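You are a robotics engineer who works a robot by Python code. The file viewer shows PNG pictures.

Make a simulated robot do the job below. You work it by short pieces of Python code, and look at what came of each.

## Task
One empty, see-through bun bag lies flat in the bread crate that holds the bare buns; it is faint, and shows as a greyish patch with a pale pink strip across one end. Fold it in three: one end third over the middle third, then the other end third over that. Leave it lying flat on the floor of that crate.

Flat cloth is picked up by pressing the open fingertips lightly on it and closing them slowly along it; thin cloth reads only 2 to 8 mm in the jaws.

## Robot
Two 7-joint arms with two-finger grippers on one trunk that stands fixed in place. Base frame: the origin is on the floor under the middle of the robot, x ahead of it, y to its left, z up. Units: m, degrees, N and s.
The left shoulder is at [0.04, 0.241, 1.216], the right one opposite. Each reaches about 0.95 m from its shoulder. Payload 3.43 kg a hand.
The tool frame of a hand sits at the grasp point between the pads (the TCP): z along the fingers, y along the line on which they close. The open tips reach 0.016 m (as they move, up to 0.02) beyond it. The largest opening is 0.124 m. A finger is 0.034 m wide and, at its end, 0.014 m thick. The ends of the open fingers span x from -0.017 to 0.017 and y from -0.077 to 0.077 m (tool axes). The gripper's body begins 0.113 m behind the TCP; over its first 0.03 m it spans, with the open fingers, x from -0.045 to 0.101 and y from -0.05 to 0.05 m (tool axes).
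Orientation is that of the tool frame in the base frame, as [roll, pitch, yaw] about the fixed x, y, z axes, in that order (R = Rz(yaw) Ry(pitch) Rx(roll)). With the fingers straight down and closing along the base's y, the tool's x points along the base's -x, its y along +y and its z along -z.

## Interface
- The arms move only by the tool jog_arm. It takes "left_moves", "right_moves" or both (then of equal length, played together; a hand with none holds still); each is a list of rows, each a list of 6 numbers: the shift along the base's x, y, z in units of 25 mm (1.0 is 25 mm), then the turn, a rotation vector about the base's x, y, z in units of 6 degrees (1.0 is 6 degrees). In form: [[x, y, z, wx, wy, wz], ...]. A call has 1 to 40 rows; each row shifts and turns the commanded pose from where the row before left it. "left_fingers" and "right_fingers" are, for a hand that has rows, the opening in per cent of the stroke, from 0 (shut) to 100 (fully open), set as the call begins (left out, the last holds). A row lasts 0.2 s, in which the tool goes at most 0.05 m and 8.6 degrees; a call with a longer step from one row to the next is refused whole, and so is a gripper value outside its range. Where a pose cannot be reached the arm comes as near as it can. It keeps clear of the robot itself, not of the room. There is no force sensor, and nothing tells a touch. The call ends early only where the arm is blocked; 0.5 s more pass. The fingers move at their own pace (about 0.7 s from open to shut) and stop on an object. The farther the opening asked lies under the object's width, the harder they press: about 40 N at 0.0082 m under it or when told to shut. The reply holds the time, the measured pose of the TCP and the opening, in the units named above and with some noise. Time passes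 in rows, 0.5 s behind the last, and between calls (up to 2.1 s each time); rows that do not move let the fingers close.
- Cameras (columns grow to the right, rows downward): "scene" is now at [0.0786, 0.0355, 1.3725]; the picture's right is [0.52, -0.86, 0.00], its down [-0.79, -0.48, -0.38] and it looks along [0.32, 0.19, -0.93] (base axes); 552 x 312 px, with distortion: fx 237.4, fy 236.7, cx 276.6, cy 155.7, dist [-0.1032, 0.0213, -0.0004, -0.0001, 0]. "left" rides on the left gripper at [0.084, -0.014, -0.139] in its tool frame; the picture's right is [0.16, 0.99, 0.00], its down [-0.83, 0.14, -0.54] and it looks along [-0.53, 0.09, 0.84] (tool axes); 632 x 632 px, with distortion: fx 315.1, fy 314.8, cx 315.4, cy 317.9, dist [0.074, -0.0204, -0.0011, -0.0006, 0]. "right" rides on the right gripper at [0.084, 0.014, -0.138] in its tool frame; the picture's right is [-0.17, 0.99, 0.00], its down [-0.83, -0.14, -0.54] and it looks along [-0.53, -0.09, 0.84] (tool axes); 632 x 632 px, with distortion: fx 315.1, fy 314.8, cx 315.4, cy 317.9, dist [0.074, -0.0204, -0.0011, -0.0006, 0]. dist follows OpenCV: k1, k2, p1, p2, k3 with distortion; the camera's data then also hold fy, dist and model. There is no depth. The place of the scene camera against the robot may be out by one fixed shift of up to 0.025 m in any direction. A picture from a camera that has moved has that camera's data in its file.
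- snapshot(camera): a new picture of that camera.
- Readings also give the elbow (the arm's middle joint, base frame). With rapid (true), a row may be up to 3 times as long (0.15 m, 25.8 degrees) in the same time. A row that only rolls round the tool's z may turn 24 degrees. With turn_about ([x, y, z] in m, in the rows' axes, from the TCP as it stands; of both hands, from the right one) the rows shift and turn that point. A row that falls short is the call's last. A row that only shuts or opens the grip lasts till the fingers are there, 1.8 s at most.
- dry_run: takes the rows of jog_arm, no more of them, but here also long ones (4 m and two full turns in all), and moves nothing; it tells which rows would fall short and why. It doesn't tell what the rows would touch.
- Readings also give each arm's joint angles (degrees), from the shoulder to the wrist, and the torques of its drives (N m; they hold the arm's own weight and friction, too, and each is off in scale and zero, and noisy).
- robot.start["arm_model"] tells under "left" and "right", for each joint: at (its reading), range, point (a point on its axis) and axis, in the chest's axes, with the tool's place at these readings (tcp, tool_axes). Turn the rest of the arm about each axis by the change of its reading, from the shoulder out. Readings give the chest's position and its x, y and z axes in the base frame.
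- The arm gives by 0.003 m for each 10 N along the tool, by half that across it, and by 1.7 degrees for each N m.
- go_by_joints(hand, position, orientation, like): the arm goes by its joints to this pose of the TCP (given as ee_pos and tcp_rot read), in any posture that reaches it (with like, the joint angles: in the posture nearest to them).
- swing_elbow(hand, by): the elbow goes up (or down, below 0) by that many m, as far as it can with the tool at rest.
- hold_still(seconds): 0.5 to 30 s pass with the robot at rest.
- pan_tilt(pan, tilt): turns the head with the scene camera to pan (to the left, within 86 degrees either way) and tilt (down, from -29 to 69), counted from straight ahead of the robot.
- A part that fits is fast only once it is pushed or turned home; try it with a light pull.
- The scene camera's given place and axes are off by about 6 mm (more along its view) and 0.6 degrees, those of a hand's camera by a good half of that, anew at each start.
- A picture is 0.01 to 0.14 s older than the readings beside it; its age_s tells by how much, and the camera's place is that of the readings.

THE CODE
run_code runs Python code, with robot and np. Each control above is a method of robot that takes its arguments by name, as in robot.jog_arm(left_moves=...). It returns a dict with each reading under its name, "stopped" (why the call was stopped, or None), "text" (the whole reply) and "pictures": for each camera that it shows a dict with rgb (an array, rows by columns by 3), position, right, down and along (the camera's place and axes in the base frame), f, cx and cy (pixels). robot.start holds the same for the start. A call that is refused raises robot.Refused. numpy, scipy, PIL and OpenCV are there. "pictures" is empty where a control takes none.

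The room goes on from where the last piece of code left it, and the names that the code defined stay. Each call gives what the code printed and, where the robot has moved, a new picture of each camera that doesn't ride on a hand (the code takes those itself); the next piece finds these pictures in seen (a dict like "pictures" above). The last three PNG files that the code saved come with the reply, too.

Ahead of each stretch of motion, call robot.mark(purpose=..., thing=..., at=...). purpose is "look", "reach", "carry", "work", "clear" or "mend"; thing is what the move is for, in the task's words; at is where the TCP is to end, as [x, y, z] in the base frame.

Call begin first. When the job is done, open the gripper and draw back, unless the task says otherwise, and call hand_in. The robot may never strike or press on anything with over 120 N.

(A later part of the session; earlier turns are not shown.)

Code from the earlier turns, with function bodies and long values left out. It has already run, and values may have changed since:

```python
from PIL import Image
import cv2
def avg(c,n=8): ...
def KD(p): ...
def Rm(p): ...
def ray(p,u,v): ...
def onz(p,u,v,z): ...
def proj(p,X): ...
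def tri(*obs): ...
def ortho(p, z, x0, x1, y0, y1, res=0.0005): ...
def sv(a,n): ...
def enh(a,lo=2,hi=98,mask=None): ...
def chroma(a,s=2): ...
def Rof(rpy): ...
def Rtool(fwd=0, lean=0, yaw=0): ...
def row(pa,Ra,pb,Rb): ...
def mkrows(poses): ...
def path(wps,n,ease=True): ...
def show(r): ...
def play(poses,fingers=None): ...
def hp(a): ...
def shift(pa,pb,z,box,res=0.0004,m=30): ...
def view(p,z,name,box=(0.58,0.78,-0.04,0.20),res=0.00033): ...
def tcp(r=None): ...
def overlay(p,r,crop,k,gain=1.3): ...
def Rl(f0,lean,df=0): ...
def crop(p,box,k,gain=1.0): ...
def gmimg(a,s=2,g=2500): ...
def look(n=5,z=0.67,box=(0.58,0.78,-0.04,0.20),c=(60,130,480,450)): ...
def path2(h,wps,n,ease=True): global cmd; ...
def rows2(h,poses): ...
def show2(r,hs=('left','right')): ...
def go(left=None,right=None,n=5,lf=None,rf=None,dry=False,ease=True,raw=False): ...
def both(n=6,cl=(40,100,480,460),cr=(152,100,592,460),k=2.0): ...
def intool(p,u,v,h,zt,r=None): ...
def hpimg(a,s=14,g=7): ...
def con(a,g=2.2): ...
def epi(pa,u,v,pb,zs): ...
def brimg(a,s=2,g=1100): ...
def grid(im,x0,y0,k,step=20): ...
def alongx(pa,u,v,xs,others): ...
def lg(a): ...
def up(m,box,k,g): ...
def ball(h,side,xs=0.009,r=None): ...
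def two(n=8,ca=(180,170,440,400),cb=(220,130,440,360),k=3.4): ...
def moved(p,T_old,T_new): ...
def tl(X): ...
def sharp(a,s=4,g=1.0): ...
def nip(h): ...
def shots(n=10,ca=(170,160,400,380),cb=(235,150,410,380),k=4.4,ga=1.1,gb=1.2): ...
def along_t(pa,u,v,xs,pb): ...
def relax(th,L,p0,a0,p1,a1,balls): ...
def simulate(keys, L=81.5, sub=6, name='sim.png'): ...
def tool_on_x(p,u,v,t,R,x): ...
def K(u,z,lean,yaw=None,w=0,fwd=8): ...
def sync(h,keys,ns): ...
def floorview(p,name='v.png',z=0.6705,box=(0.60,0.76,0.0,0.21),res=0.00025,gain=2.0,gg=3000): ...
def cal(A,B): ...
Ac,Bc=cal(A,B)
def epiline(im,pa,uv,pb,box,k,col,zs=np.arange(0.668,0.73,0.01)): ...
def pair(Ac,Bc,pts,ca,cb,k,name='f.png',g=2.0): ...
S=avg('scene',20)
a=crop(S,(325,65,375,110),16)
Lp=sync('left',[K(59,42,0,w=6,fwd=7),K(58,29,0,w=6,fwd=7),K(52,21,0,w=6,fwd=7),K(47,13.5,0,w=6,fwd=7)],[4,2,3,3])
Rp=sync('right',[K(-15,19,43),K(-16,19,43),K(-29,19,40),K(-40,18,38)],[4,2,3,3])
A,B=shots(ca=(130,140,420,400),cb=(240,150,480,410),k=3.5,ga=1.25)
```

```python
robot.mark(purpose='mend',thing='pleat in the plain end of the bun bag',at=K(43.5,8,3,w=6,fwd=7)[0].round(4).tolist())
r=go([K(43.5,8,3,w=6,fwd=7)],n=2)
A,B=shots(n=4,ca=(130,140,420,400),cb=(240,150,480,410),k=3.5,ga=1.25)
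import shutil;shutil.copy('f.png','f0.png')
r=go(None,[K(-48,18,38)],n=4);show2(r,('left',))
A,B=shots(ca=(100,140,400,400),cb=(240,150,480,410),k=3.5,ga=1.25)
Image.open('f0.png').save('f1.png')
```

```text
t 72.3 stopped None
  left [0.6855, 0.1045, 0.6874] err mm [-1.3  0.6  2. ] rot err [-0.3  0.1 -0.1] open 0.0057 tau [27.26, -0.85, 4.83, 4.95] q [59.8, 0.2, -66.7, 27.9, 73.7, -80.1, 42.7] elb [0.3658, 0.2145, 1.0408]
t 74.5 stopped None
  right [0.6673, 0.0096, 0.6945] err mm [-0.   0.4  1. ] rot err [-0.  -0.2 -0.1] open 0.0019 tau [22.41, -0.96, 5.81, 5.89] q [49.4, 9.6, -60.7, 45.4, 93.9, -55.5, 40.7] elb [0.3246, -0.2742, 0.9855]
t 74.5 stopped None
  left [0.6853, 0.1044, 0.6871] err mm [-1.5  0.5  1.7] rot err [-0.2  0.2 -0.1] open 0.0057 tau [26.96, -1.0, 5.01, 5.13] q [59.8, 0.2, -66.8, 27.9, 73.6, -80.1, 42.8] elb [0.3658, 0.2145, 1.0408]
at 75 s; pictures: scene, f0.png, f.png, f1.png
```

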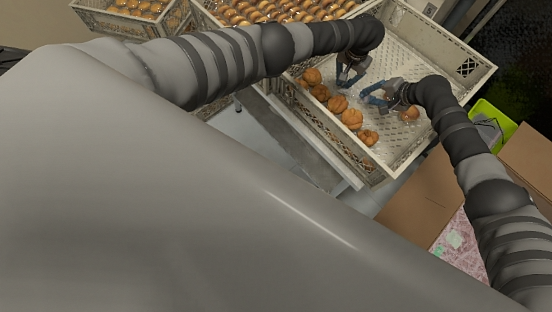

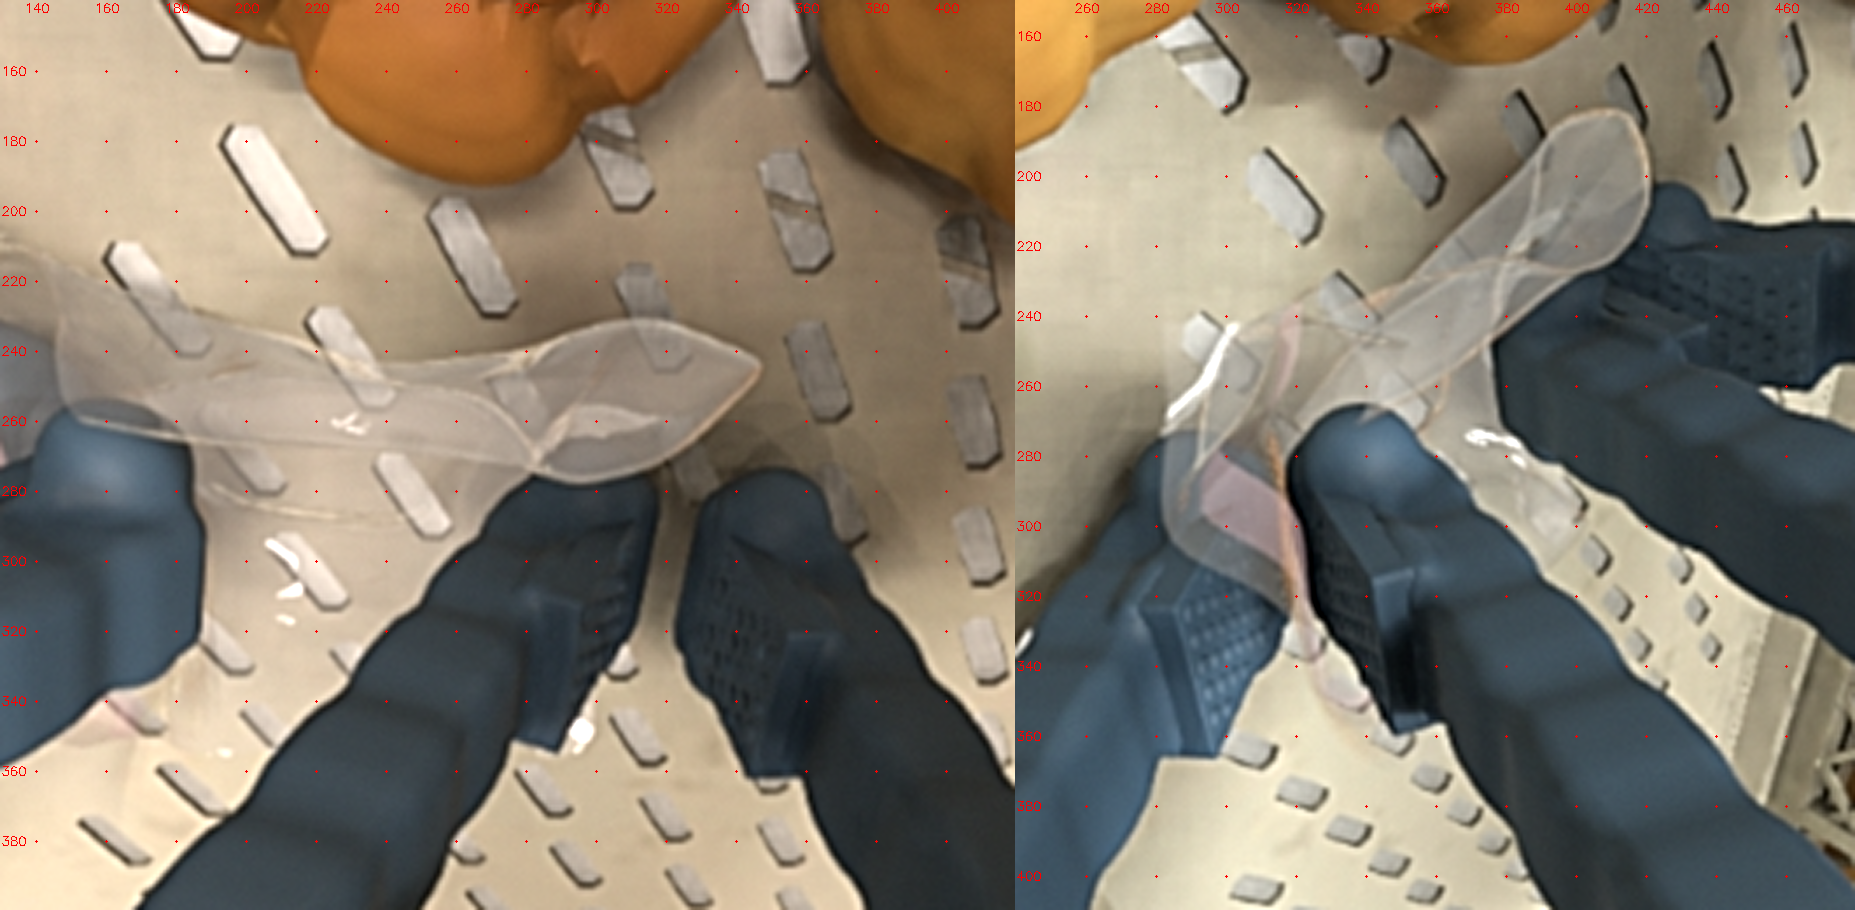

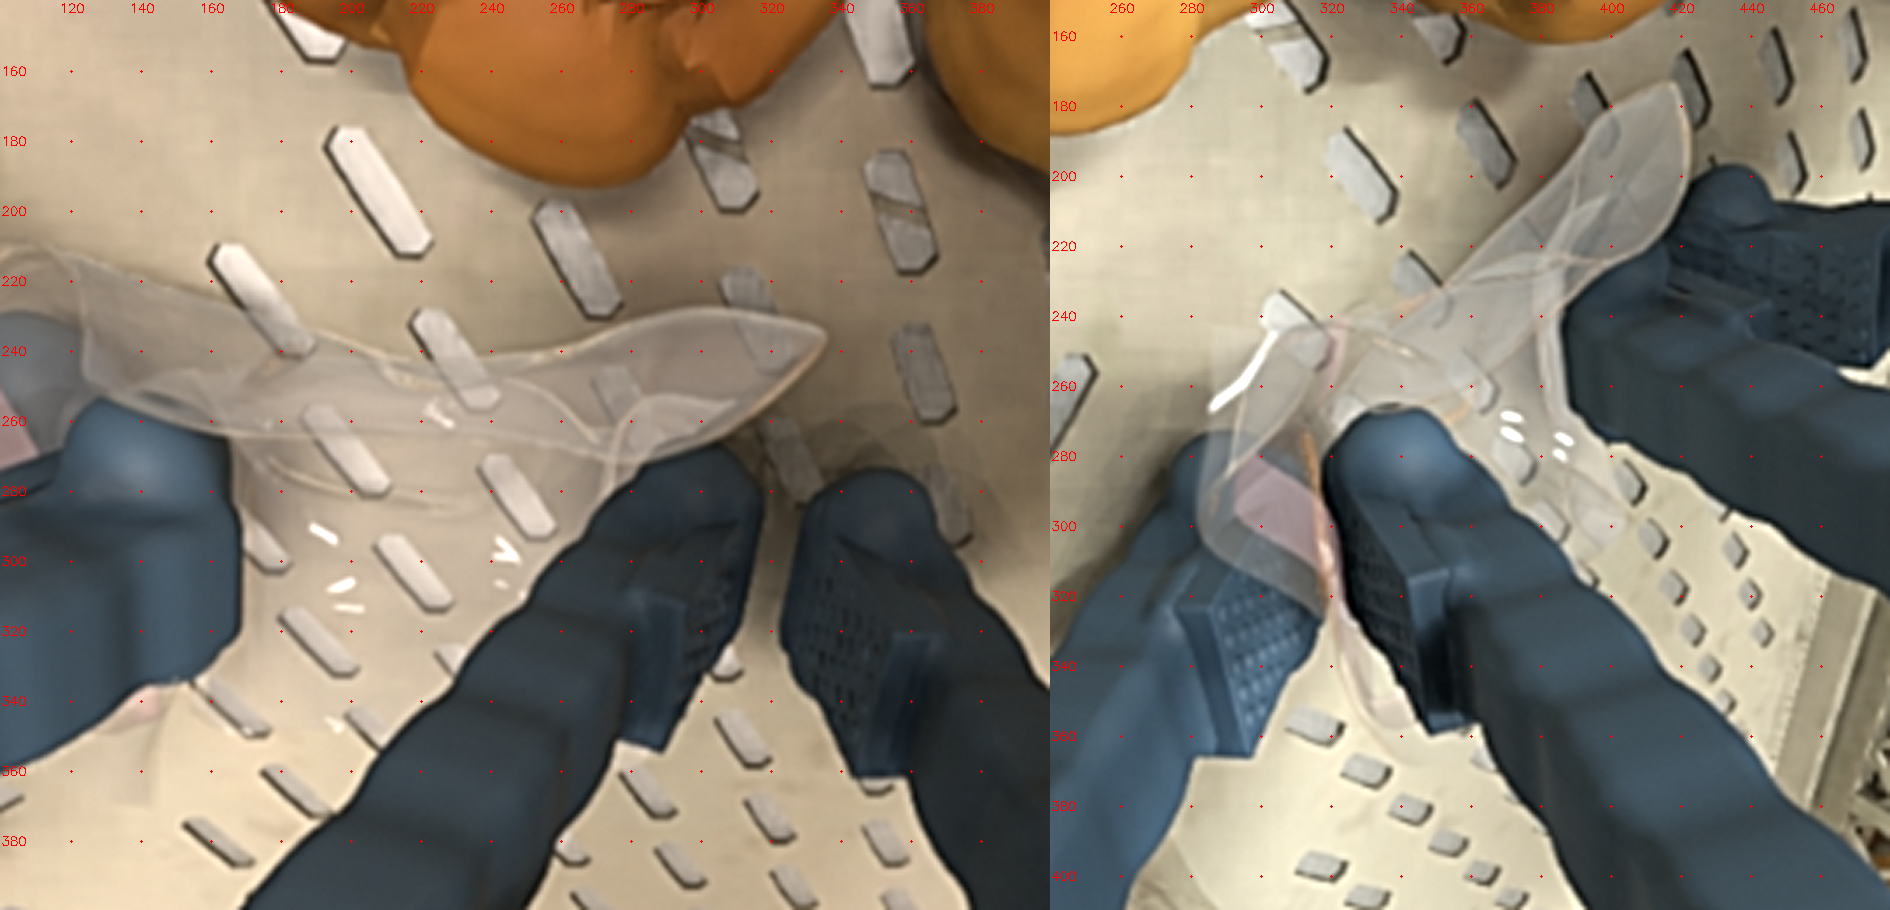

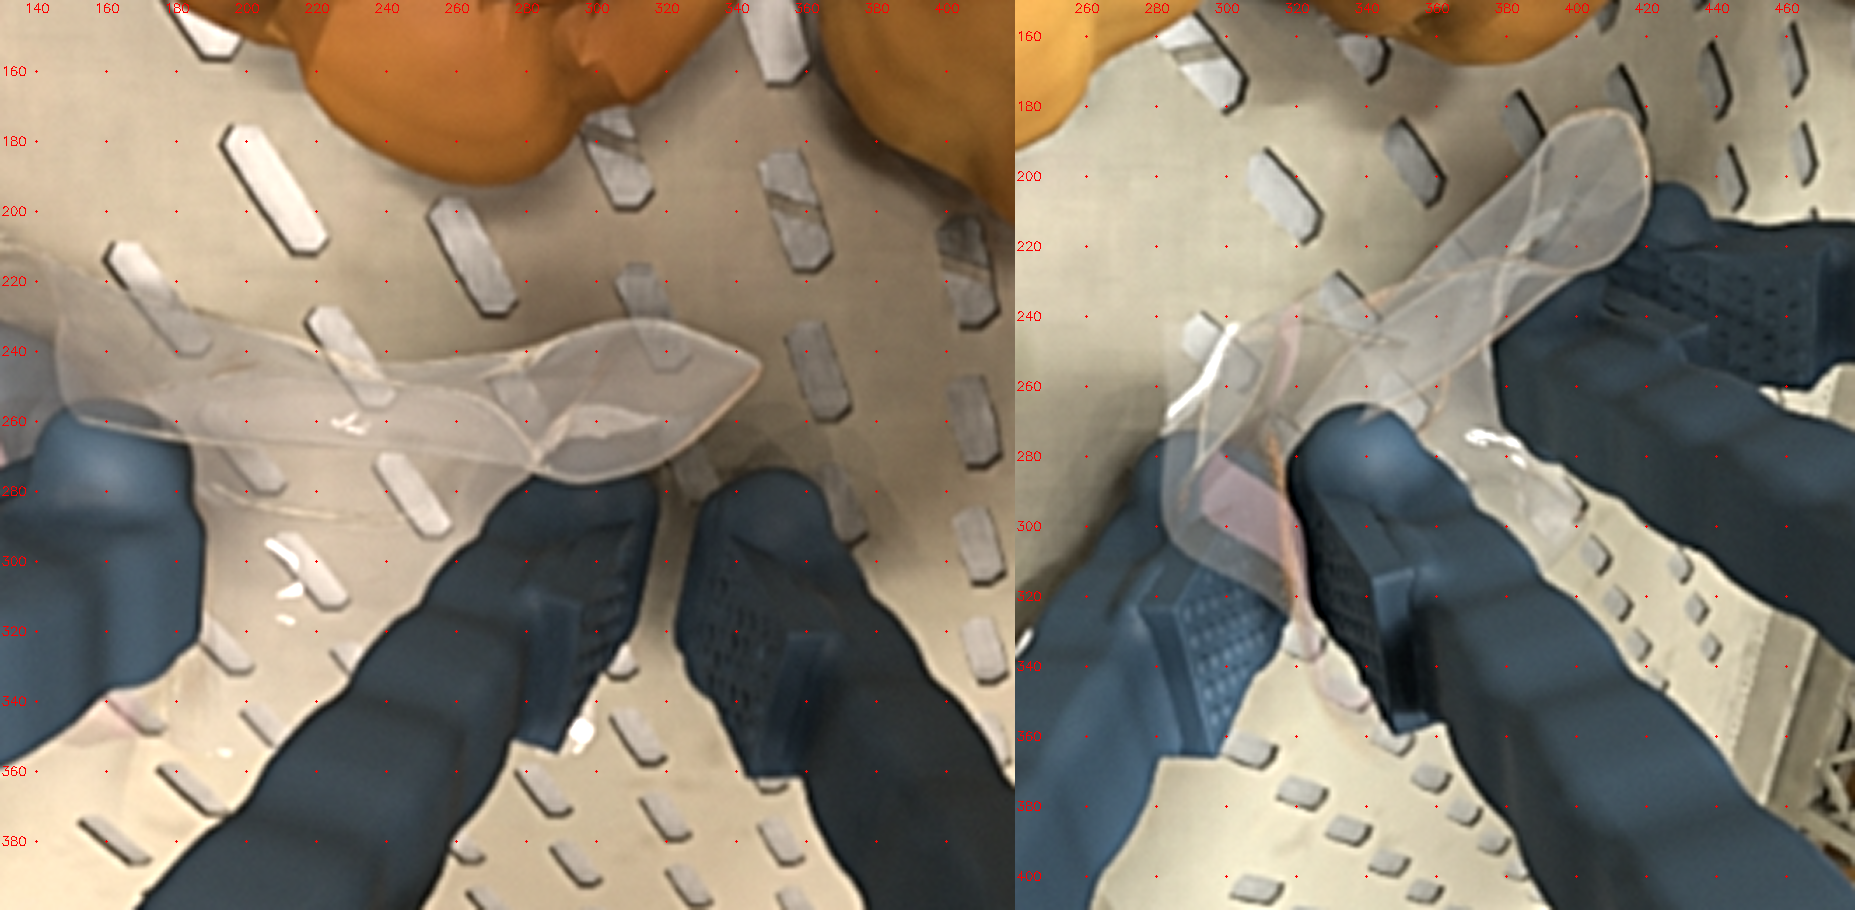

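```python
robot.mark(purpose='mend',thing='pleat in the plain end of the bun bag',at=K(-64,17,36)[0].round(4).tolist())
r=go([K(43.5,6.8,3,w=6,fwd=7)],[K(-64,17,36)],n=6)
A,B=shots(ca=(70,140,380,400),cb=(240,140,480,400),k=3.4,ga=1.25)
```

```text
t 76.6 stopped None
  left [0.6853, 0.1044, 0.6865] err mm [-1.5  0.5  2.3] rot err [-0.2  0.2 -0.1] open 0.0057 tau [26.53, -1.07, 5.09, 4.84] q [60.0, -0.5, -66.7, 26.6, 73.5, -79.6, 42.1] elb [0.3626, 0.2078, 1.0439]
  right [0.6643, -0.0058, 0.6933] err mm [-0.8  0.6  0.6] rot err [ 0.2 -0.1 -0.4] open 0.0019 tau [22.56, -0.73, 6.08, 5.69] q [49.5, 11.5, -61.6, 47.9, 92.7, -56.9, 43.6] elb [0.3268, -0.288, 0.9899]
at 77 s; pictures: scene, f.png
```

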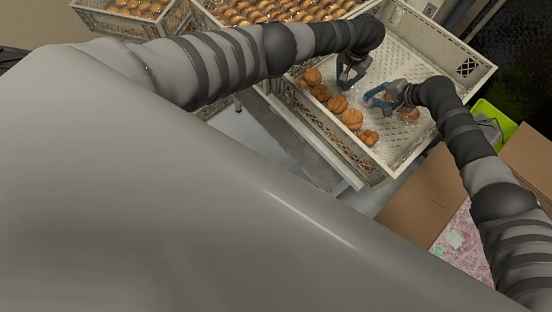

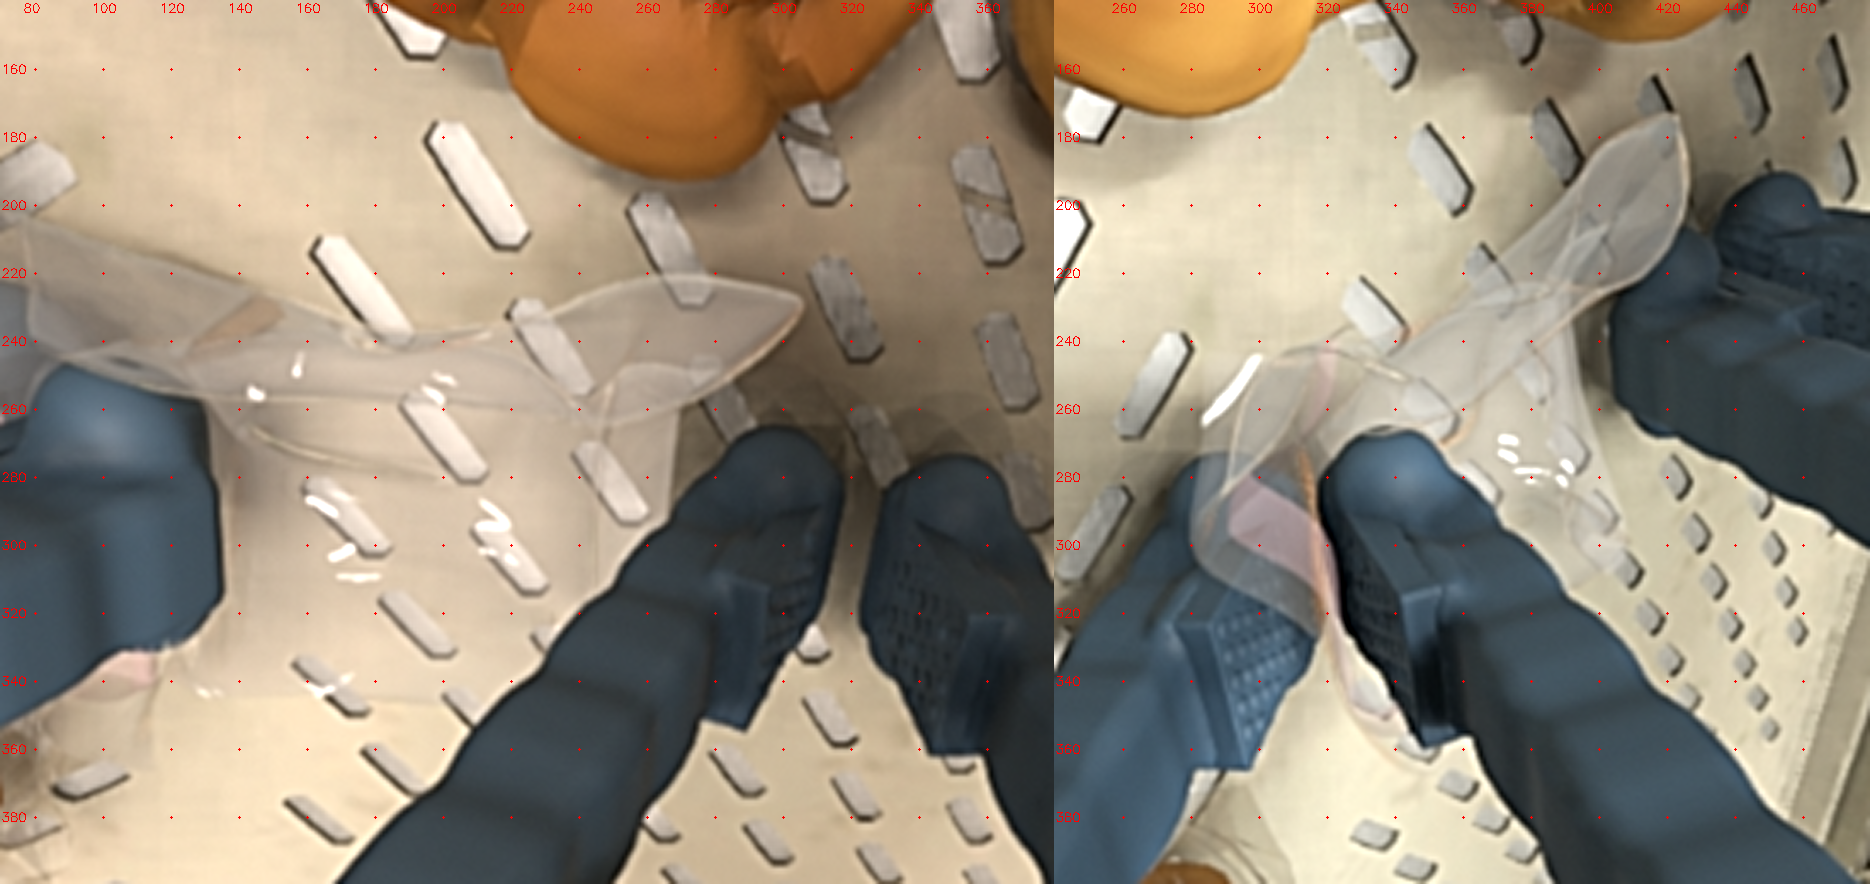

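```python
A=avg('left',20);B=avg('right',20);Ac,Bc=cal(A,B)
pts=[(305,228),(243,262),(244,305),(268,262),(264,290),(190,258),(200,279)]
pair(Ac,Bc,pts,(120,200,320,370),(320,160,440,330),5.8,g=2.3)
for uv in pts: print(uv,[onz(Ac,*uv,z).round(3).tolist() for z in(0.668,0.678,0.688,0.698)])
print(nip('right'))
```

```text
(305, 228) [[0.649, 0.095, 0.668], [0.645, 0.095, 0.678], [0.64, 0.095, 0.688], [0.636, 0.095, 0.698]]
(243, 262) [[0.668, 0.063, 0.668], [0.662, 0.065, 0.678], [0.657, 0.068, 0.688], [0.651, 0.07, 0.698]]
(244, 305) [[0.696, 0.06, 0.668], [0.688, 0.062, 0.678], [0.681, 0.065, 0.688], [0.673, 0.068, 0.698]]
(268, 262) [[0.668, 0.076, 0.668], [0.662, 0.077, 0.678], [0.656, 0.079, 0.688], [0.651, 0.08, 0.698]]
(264, 290) [[0.685, 0.072, 0.668], [0.678, 0.074, 0.678], [0.671, 0.076, 0.688], [0.665, 0.077, 0.698]]
(190, 258) [[0.666, 0.037, 0.668], [0.661, 0.041, 0.678], [0.655, 0.045, 0.688], [0.649, 0.05, 0.698]]
(200, 279) [[0.679, 0.039, 0.668], [0.672, 0.043, 0.678], [0.666, 0.047, 0.688], [0.659, 0.051, 0.698]]
[ 0.66709292 -0.00137716  0.6855    ]
at 80 s; pictures: f.png
```

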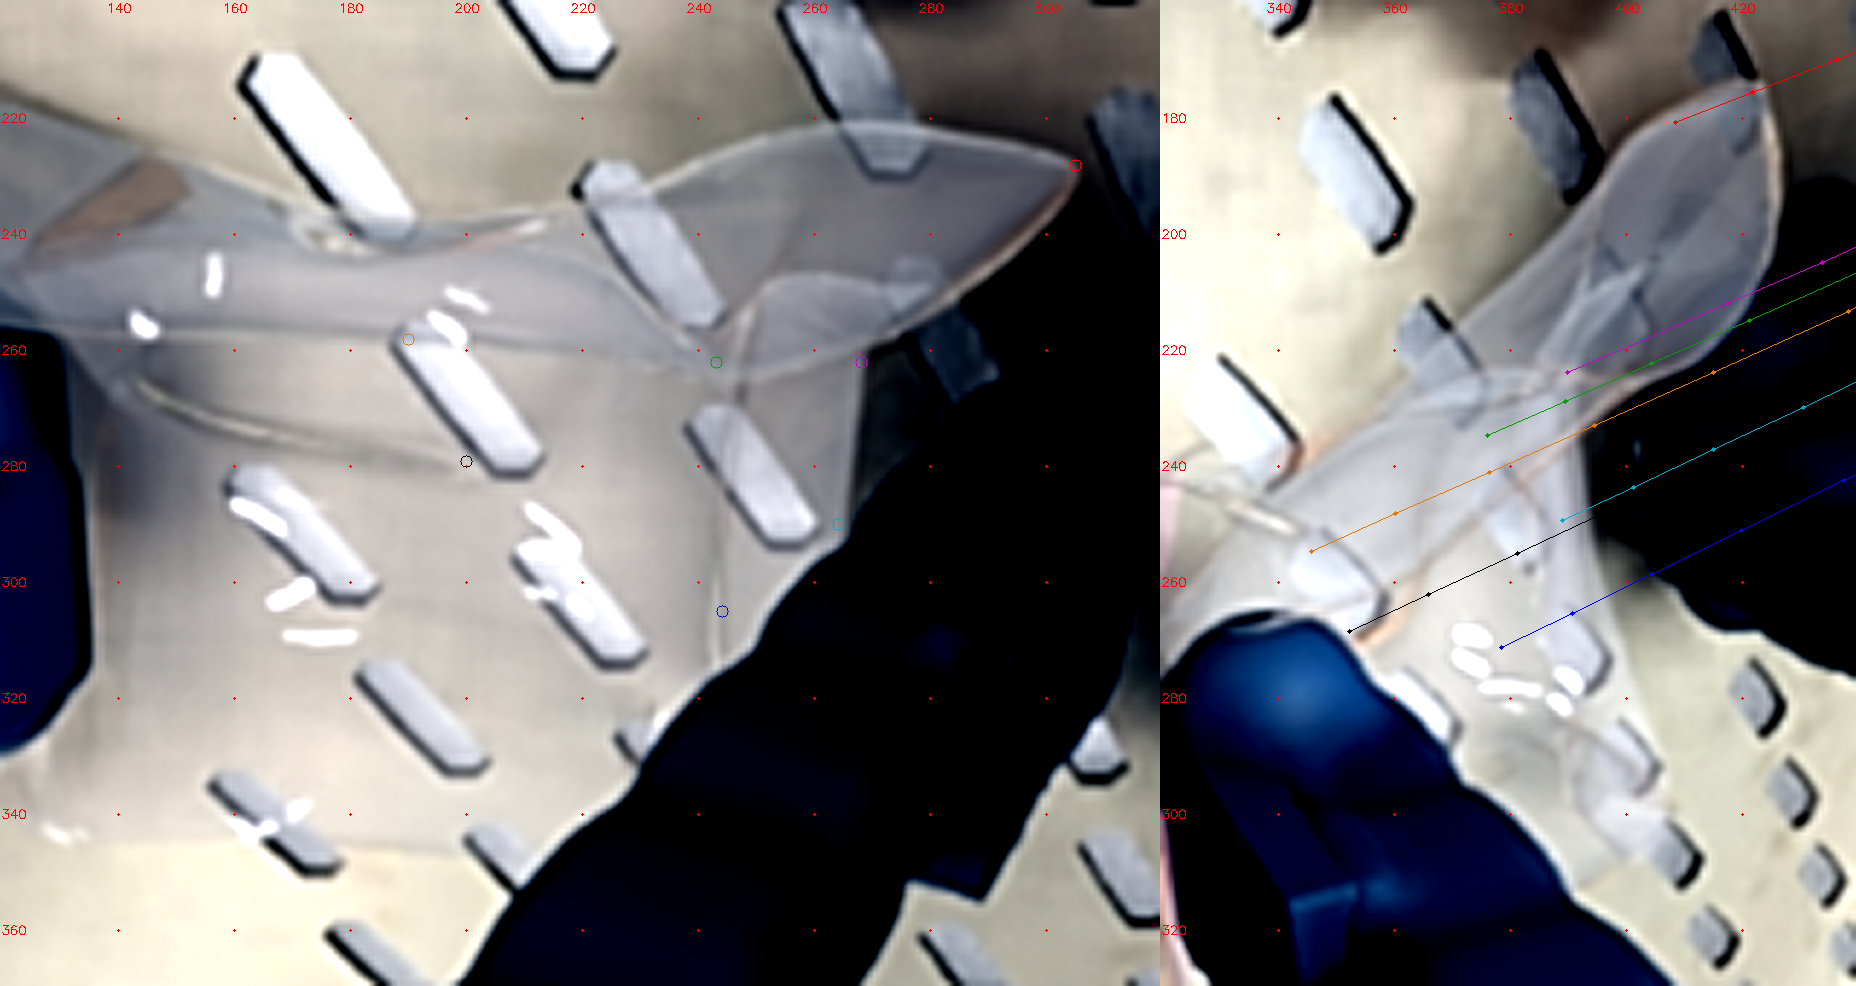

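```python
Lw=[K(36,22,2,w=7,fwd=9),K(21,25,2,w=7,fwd=9),K(18.3,17,2,w=7,fwd=9),K(18.3,5.5,2,w=7,fwd=9)]
go(Lw,n=8,dry=True)
robot.mark(purpose='mend',thing='pleat in the plain end of the bun bag',at=Lw[-1][0].round(4).tolist())
r=go(Lw,n=8)
A,B=shots(n=5,ca=(110,140,420,400),cb=(240,140,480,400),k=3.4,ga=1.25);shutil.copy('f.png','f0.png')
r=go([K(30,5.5,2,w=7,fwd=9)],[K(-68,17,36)],n=5)
A,B=shots(ca=(70,140,380,400),cb=(240,140,480,400),k=3.4,ga=1.25)
```

```text
every row is in reach
t 84.4 stopped None
  left [0.684, 0.0789, 0.6868] err mm [-0.  -0.1  3.9] rot err [-0.2 -0.1 -0. ] open 0.0053 tau [23.4, -0.8, 5.03, 3.94] q [59.4, 0.1, -69.8, 31.2, 73.9, -78.1, 46.1] elb [0.3594, 0.2167, 1.0428]
t 87.2 stopped None
  left [0.6842, 0.0867, 0.6867] err mm [-1.5 -3.9  3.8] rot err [-0.3 -0.1 -0. ] open 0.0059 tau [22.68, 1.9, 4.57, 3.44] q [59.2, 1.5, -69.4, 32.5, 74.1, -78.3, 45.9] elb [0.3613, 0.2219, 1.0352]
  right [0.6647, -0.0093, 0.6948] err mm [0.1 1.1 2.1] rot err [ 0.1 -0.1 -0.2] open 0.0019 tau [22.43, 0.64, 6.04, 5.37] q [49.3, 12.1, -61.4, 48.4, 92.8, -57.1, 43.5] elb [0.326, -0.2915, 0.9911]
at 88 s; pictures: scene, f0.png, f.png
```

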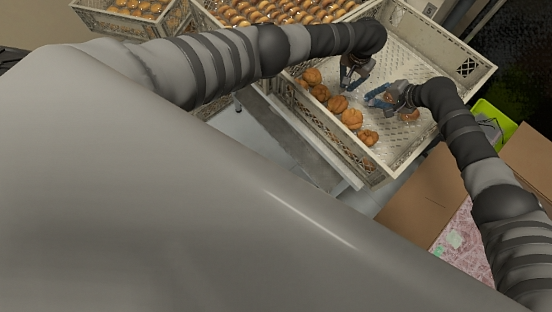

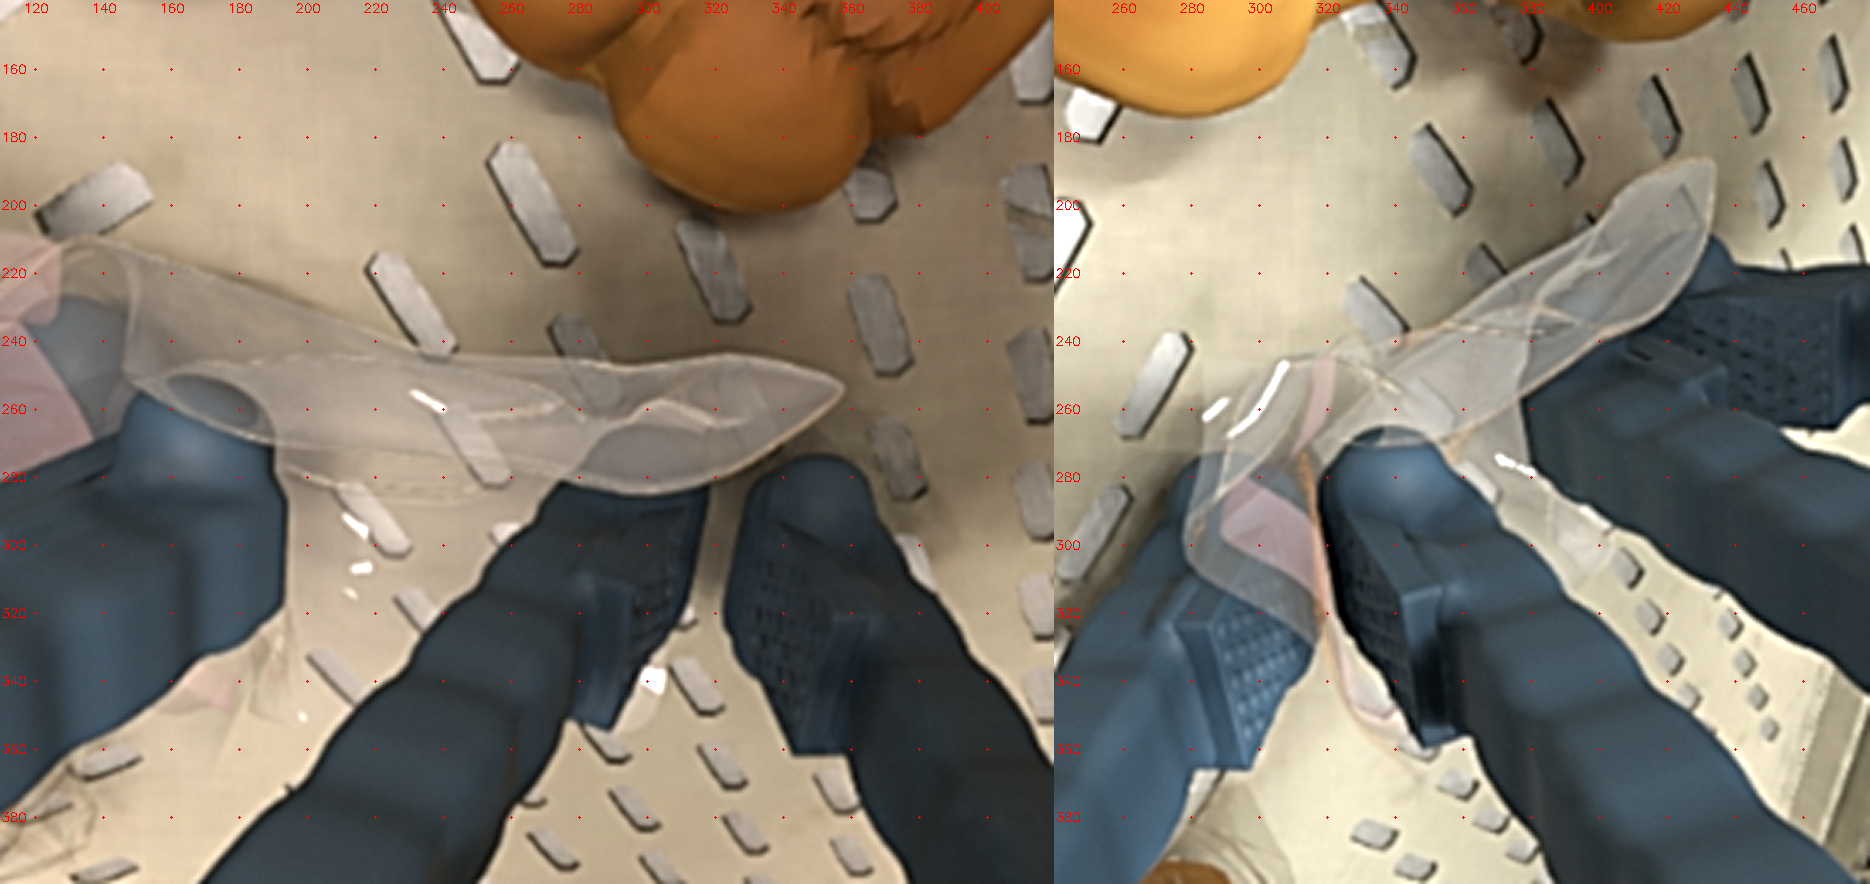

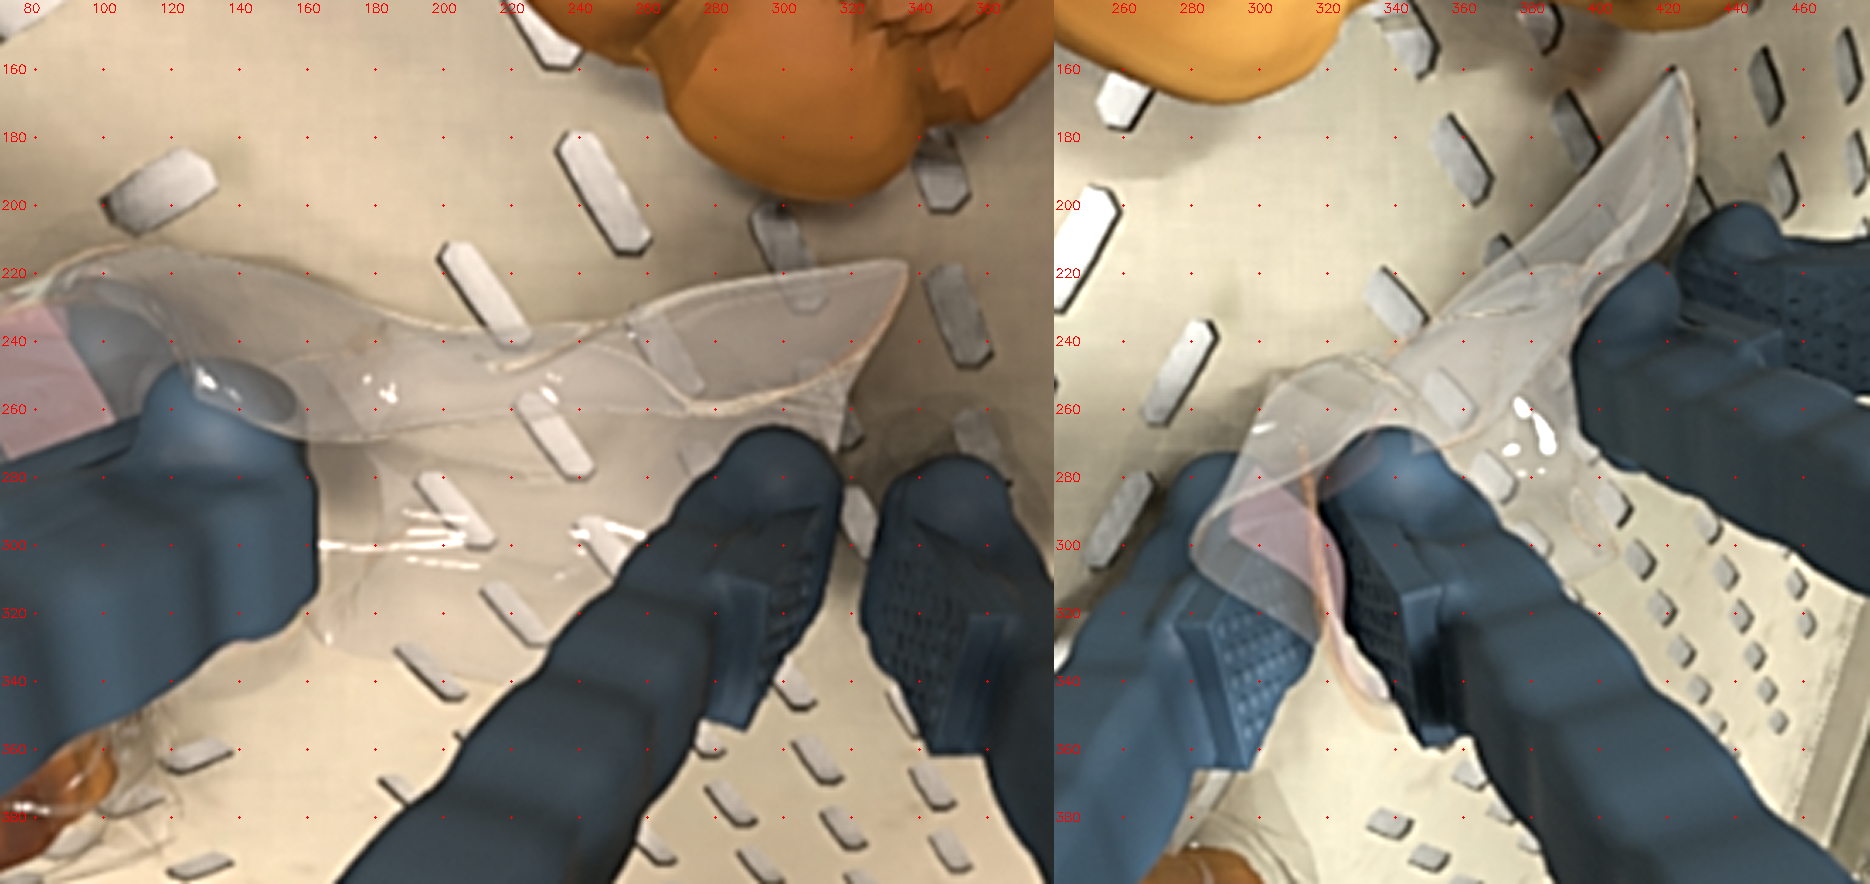

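```python
robot.mark(purpose='mend',thing='puffed near side of the bun bag',at=K(30,48,0,w=-12,fwd=7)[0].round(4).tolist())
r=go([K(29,22,2,w=6,fwd=9),K(32,50,0,w=-12,fwd=7)],[K(-62,17,36)],n=5)
A=avg('left',16);B=avg('right',16);Ac,Bc=cal(A,B)
pair(Ac,Bc,[],(110,160,340,340),(270,140,460,370),4.4,g=2.3)
floorview(Ac,box=(0.60,0.76,-0.05,0.13))
```

```text
t 89.2 stopped None
  left [0.6662, 0.0938, 0.7298] err mm [-1.3 -1.7  2.4] rot err [-0.  -0.1  0. ] open 0.0059 tau [27.01, 0.39, 7.67, 5.44] q [58.5, 9.4, -67.2, 50.0, 79.0, -90.5, 56.1] elb [0.3622, 0.2732, 1.0371]
  right [0.6643, -0.0054, 0.6934] err mm [-1.1 -1.   0.7] rot err [ 0.   0.1 -0.3] open 0.0019 tau [23.14, -1.29, 5.78, 5.23] q [49.5, 11.4, -61.5, 47.7, 92.5, -56.9, 43.5] elb [0.3278, -0.2881, 0.9893]
at 90 s; pictures: scene, f.png, v.png
```

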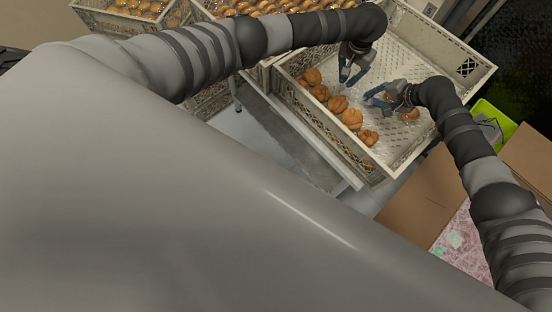

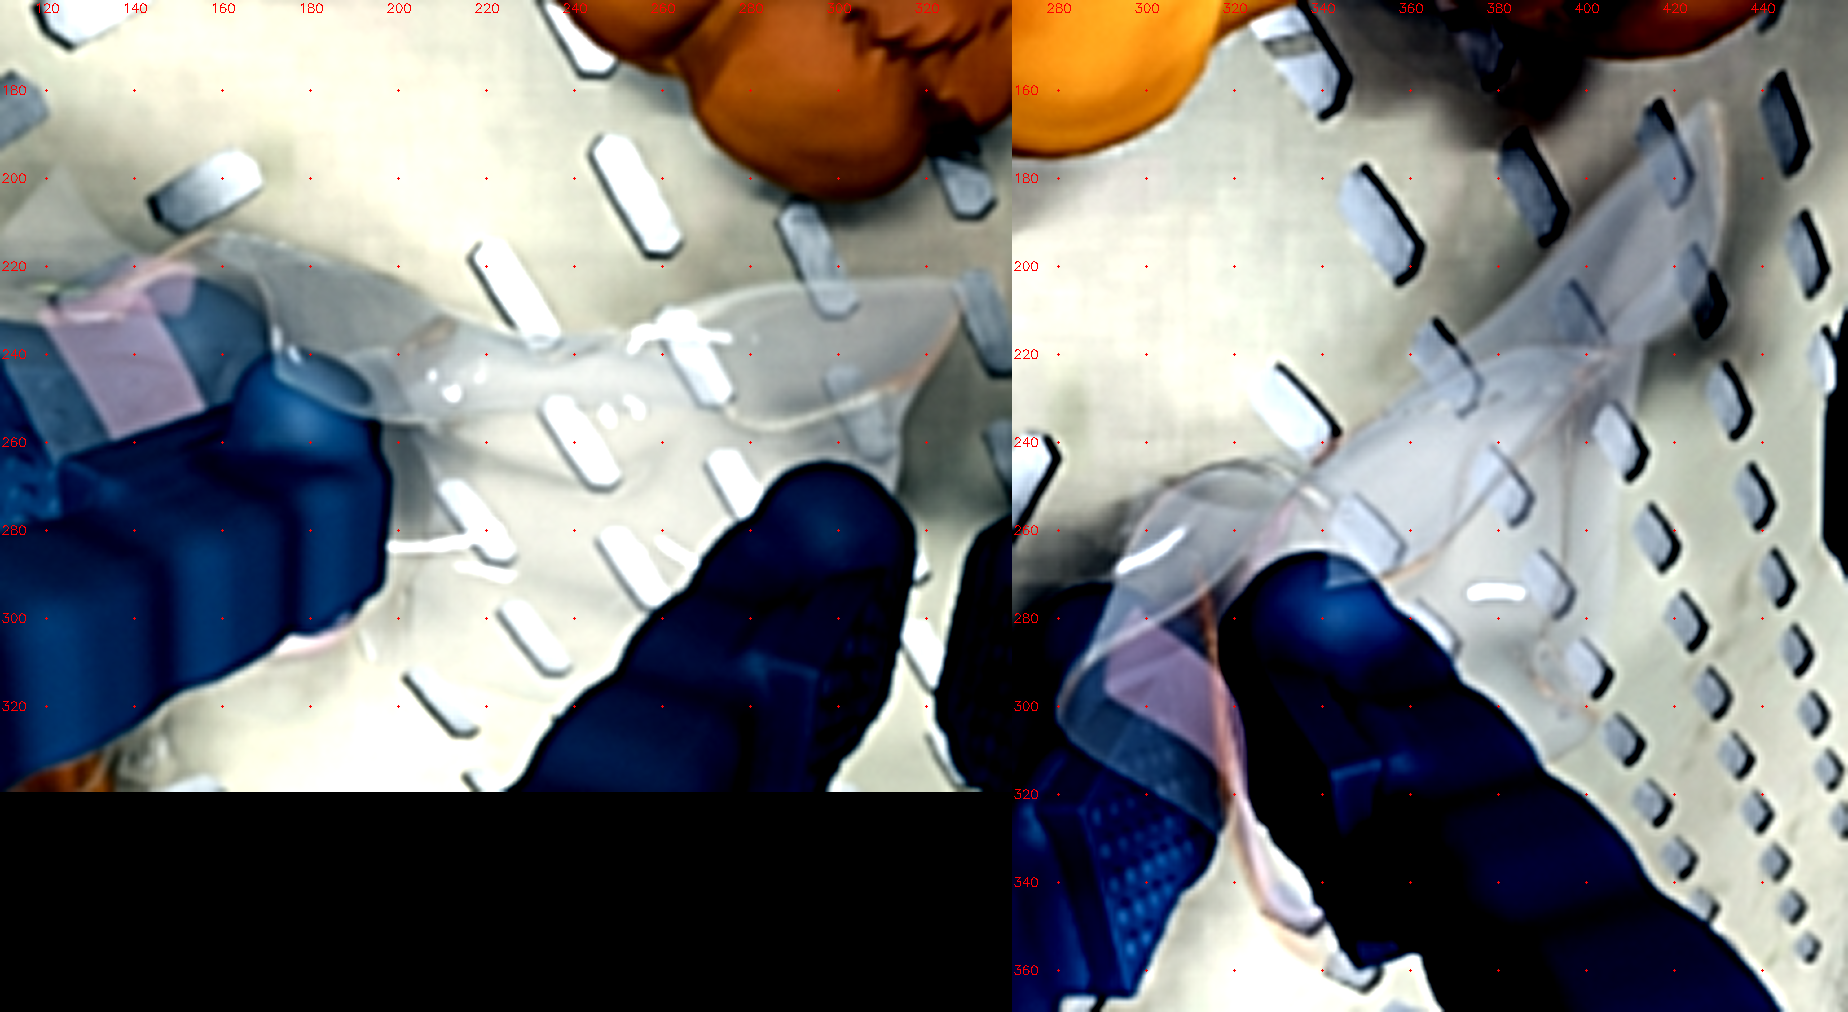

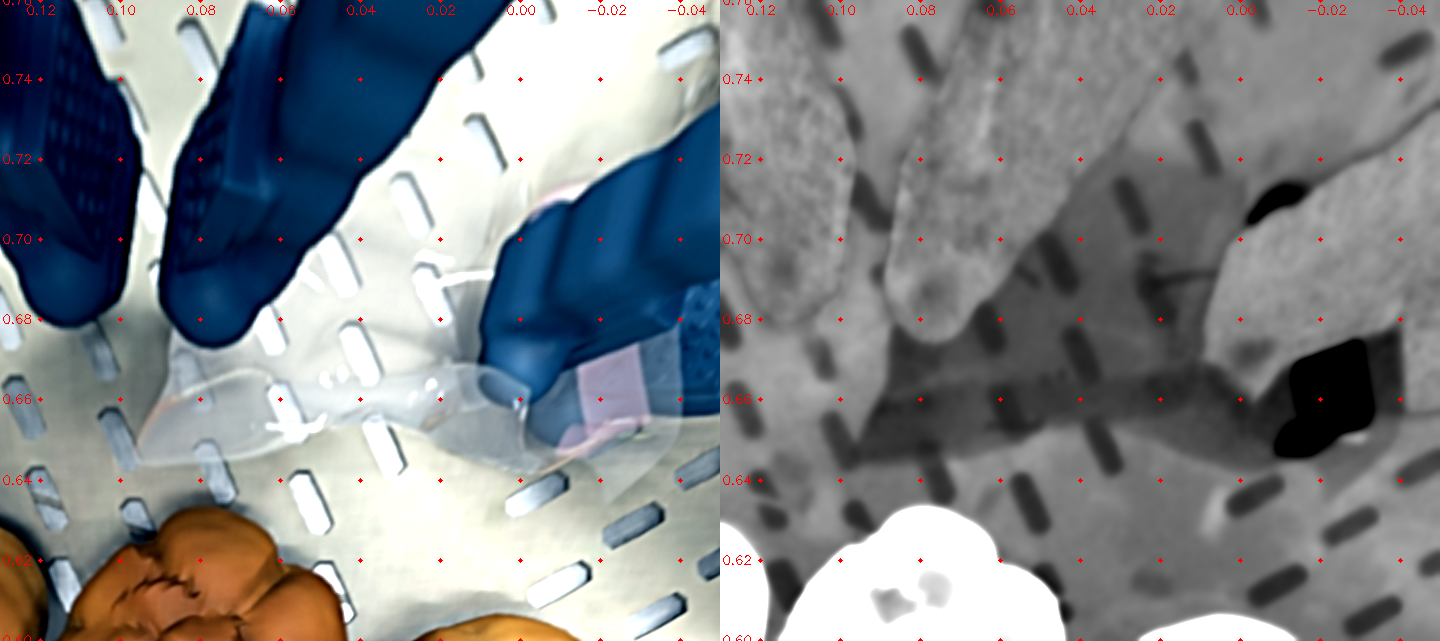

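```python
robot.mark(purpose='look',thing='plain end of the bun bag',at=K(12,62,0,w=0,fwd=7)[0].round(4).tolist())
r=go([K(12,62,0,w=0,fwd=7)],n=3,lf=62)
A=avg('left',24);B=avg('right',24);Ac,Bc=cal(A,B)
pair(Ac,Bc,[],(180,170,380,350),(320,140,460,330),5.4,g=2.6)
floorview(Ac,box=(0.62,0.74,-0.02,0.115),res=0.00016,gg=3500)
```

```text
t 90.9 stopped None
  left [0.6763, 0.0733, 0.7384] err mm [-0.3 -0.7 -1. ] rot err [-0.2  0.1 -0. ] open 0.0774 tau [27.74, -0.73, 7.27, 5.59] q [60.4, 5.7, -66.7, 45.3, 79.4, -90.9, 55.3] elb [0.3664, 0.2473, 1.0448]
at 92 s; pictures: scene, f.png, v.png
```

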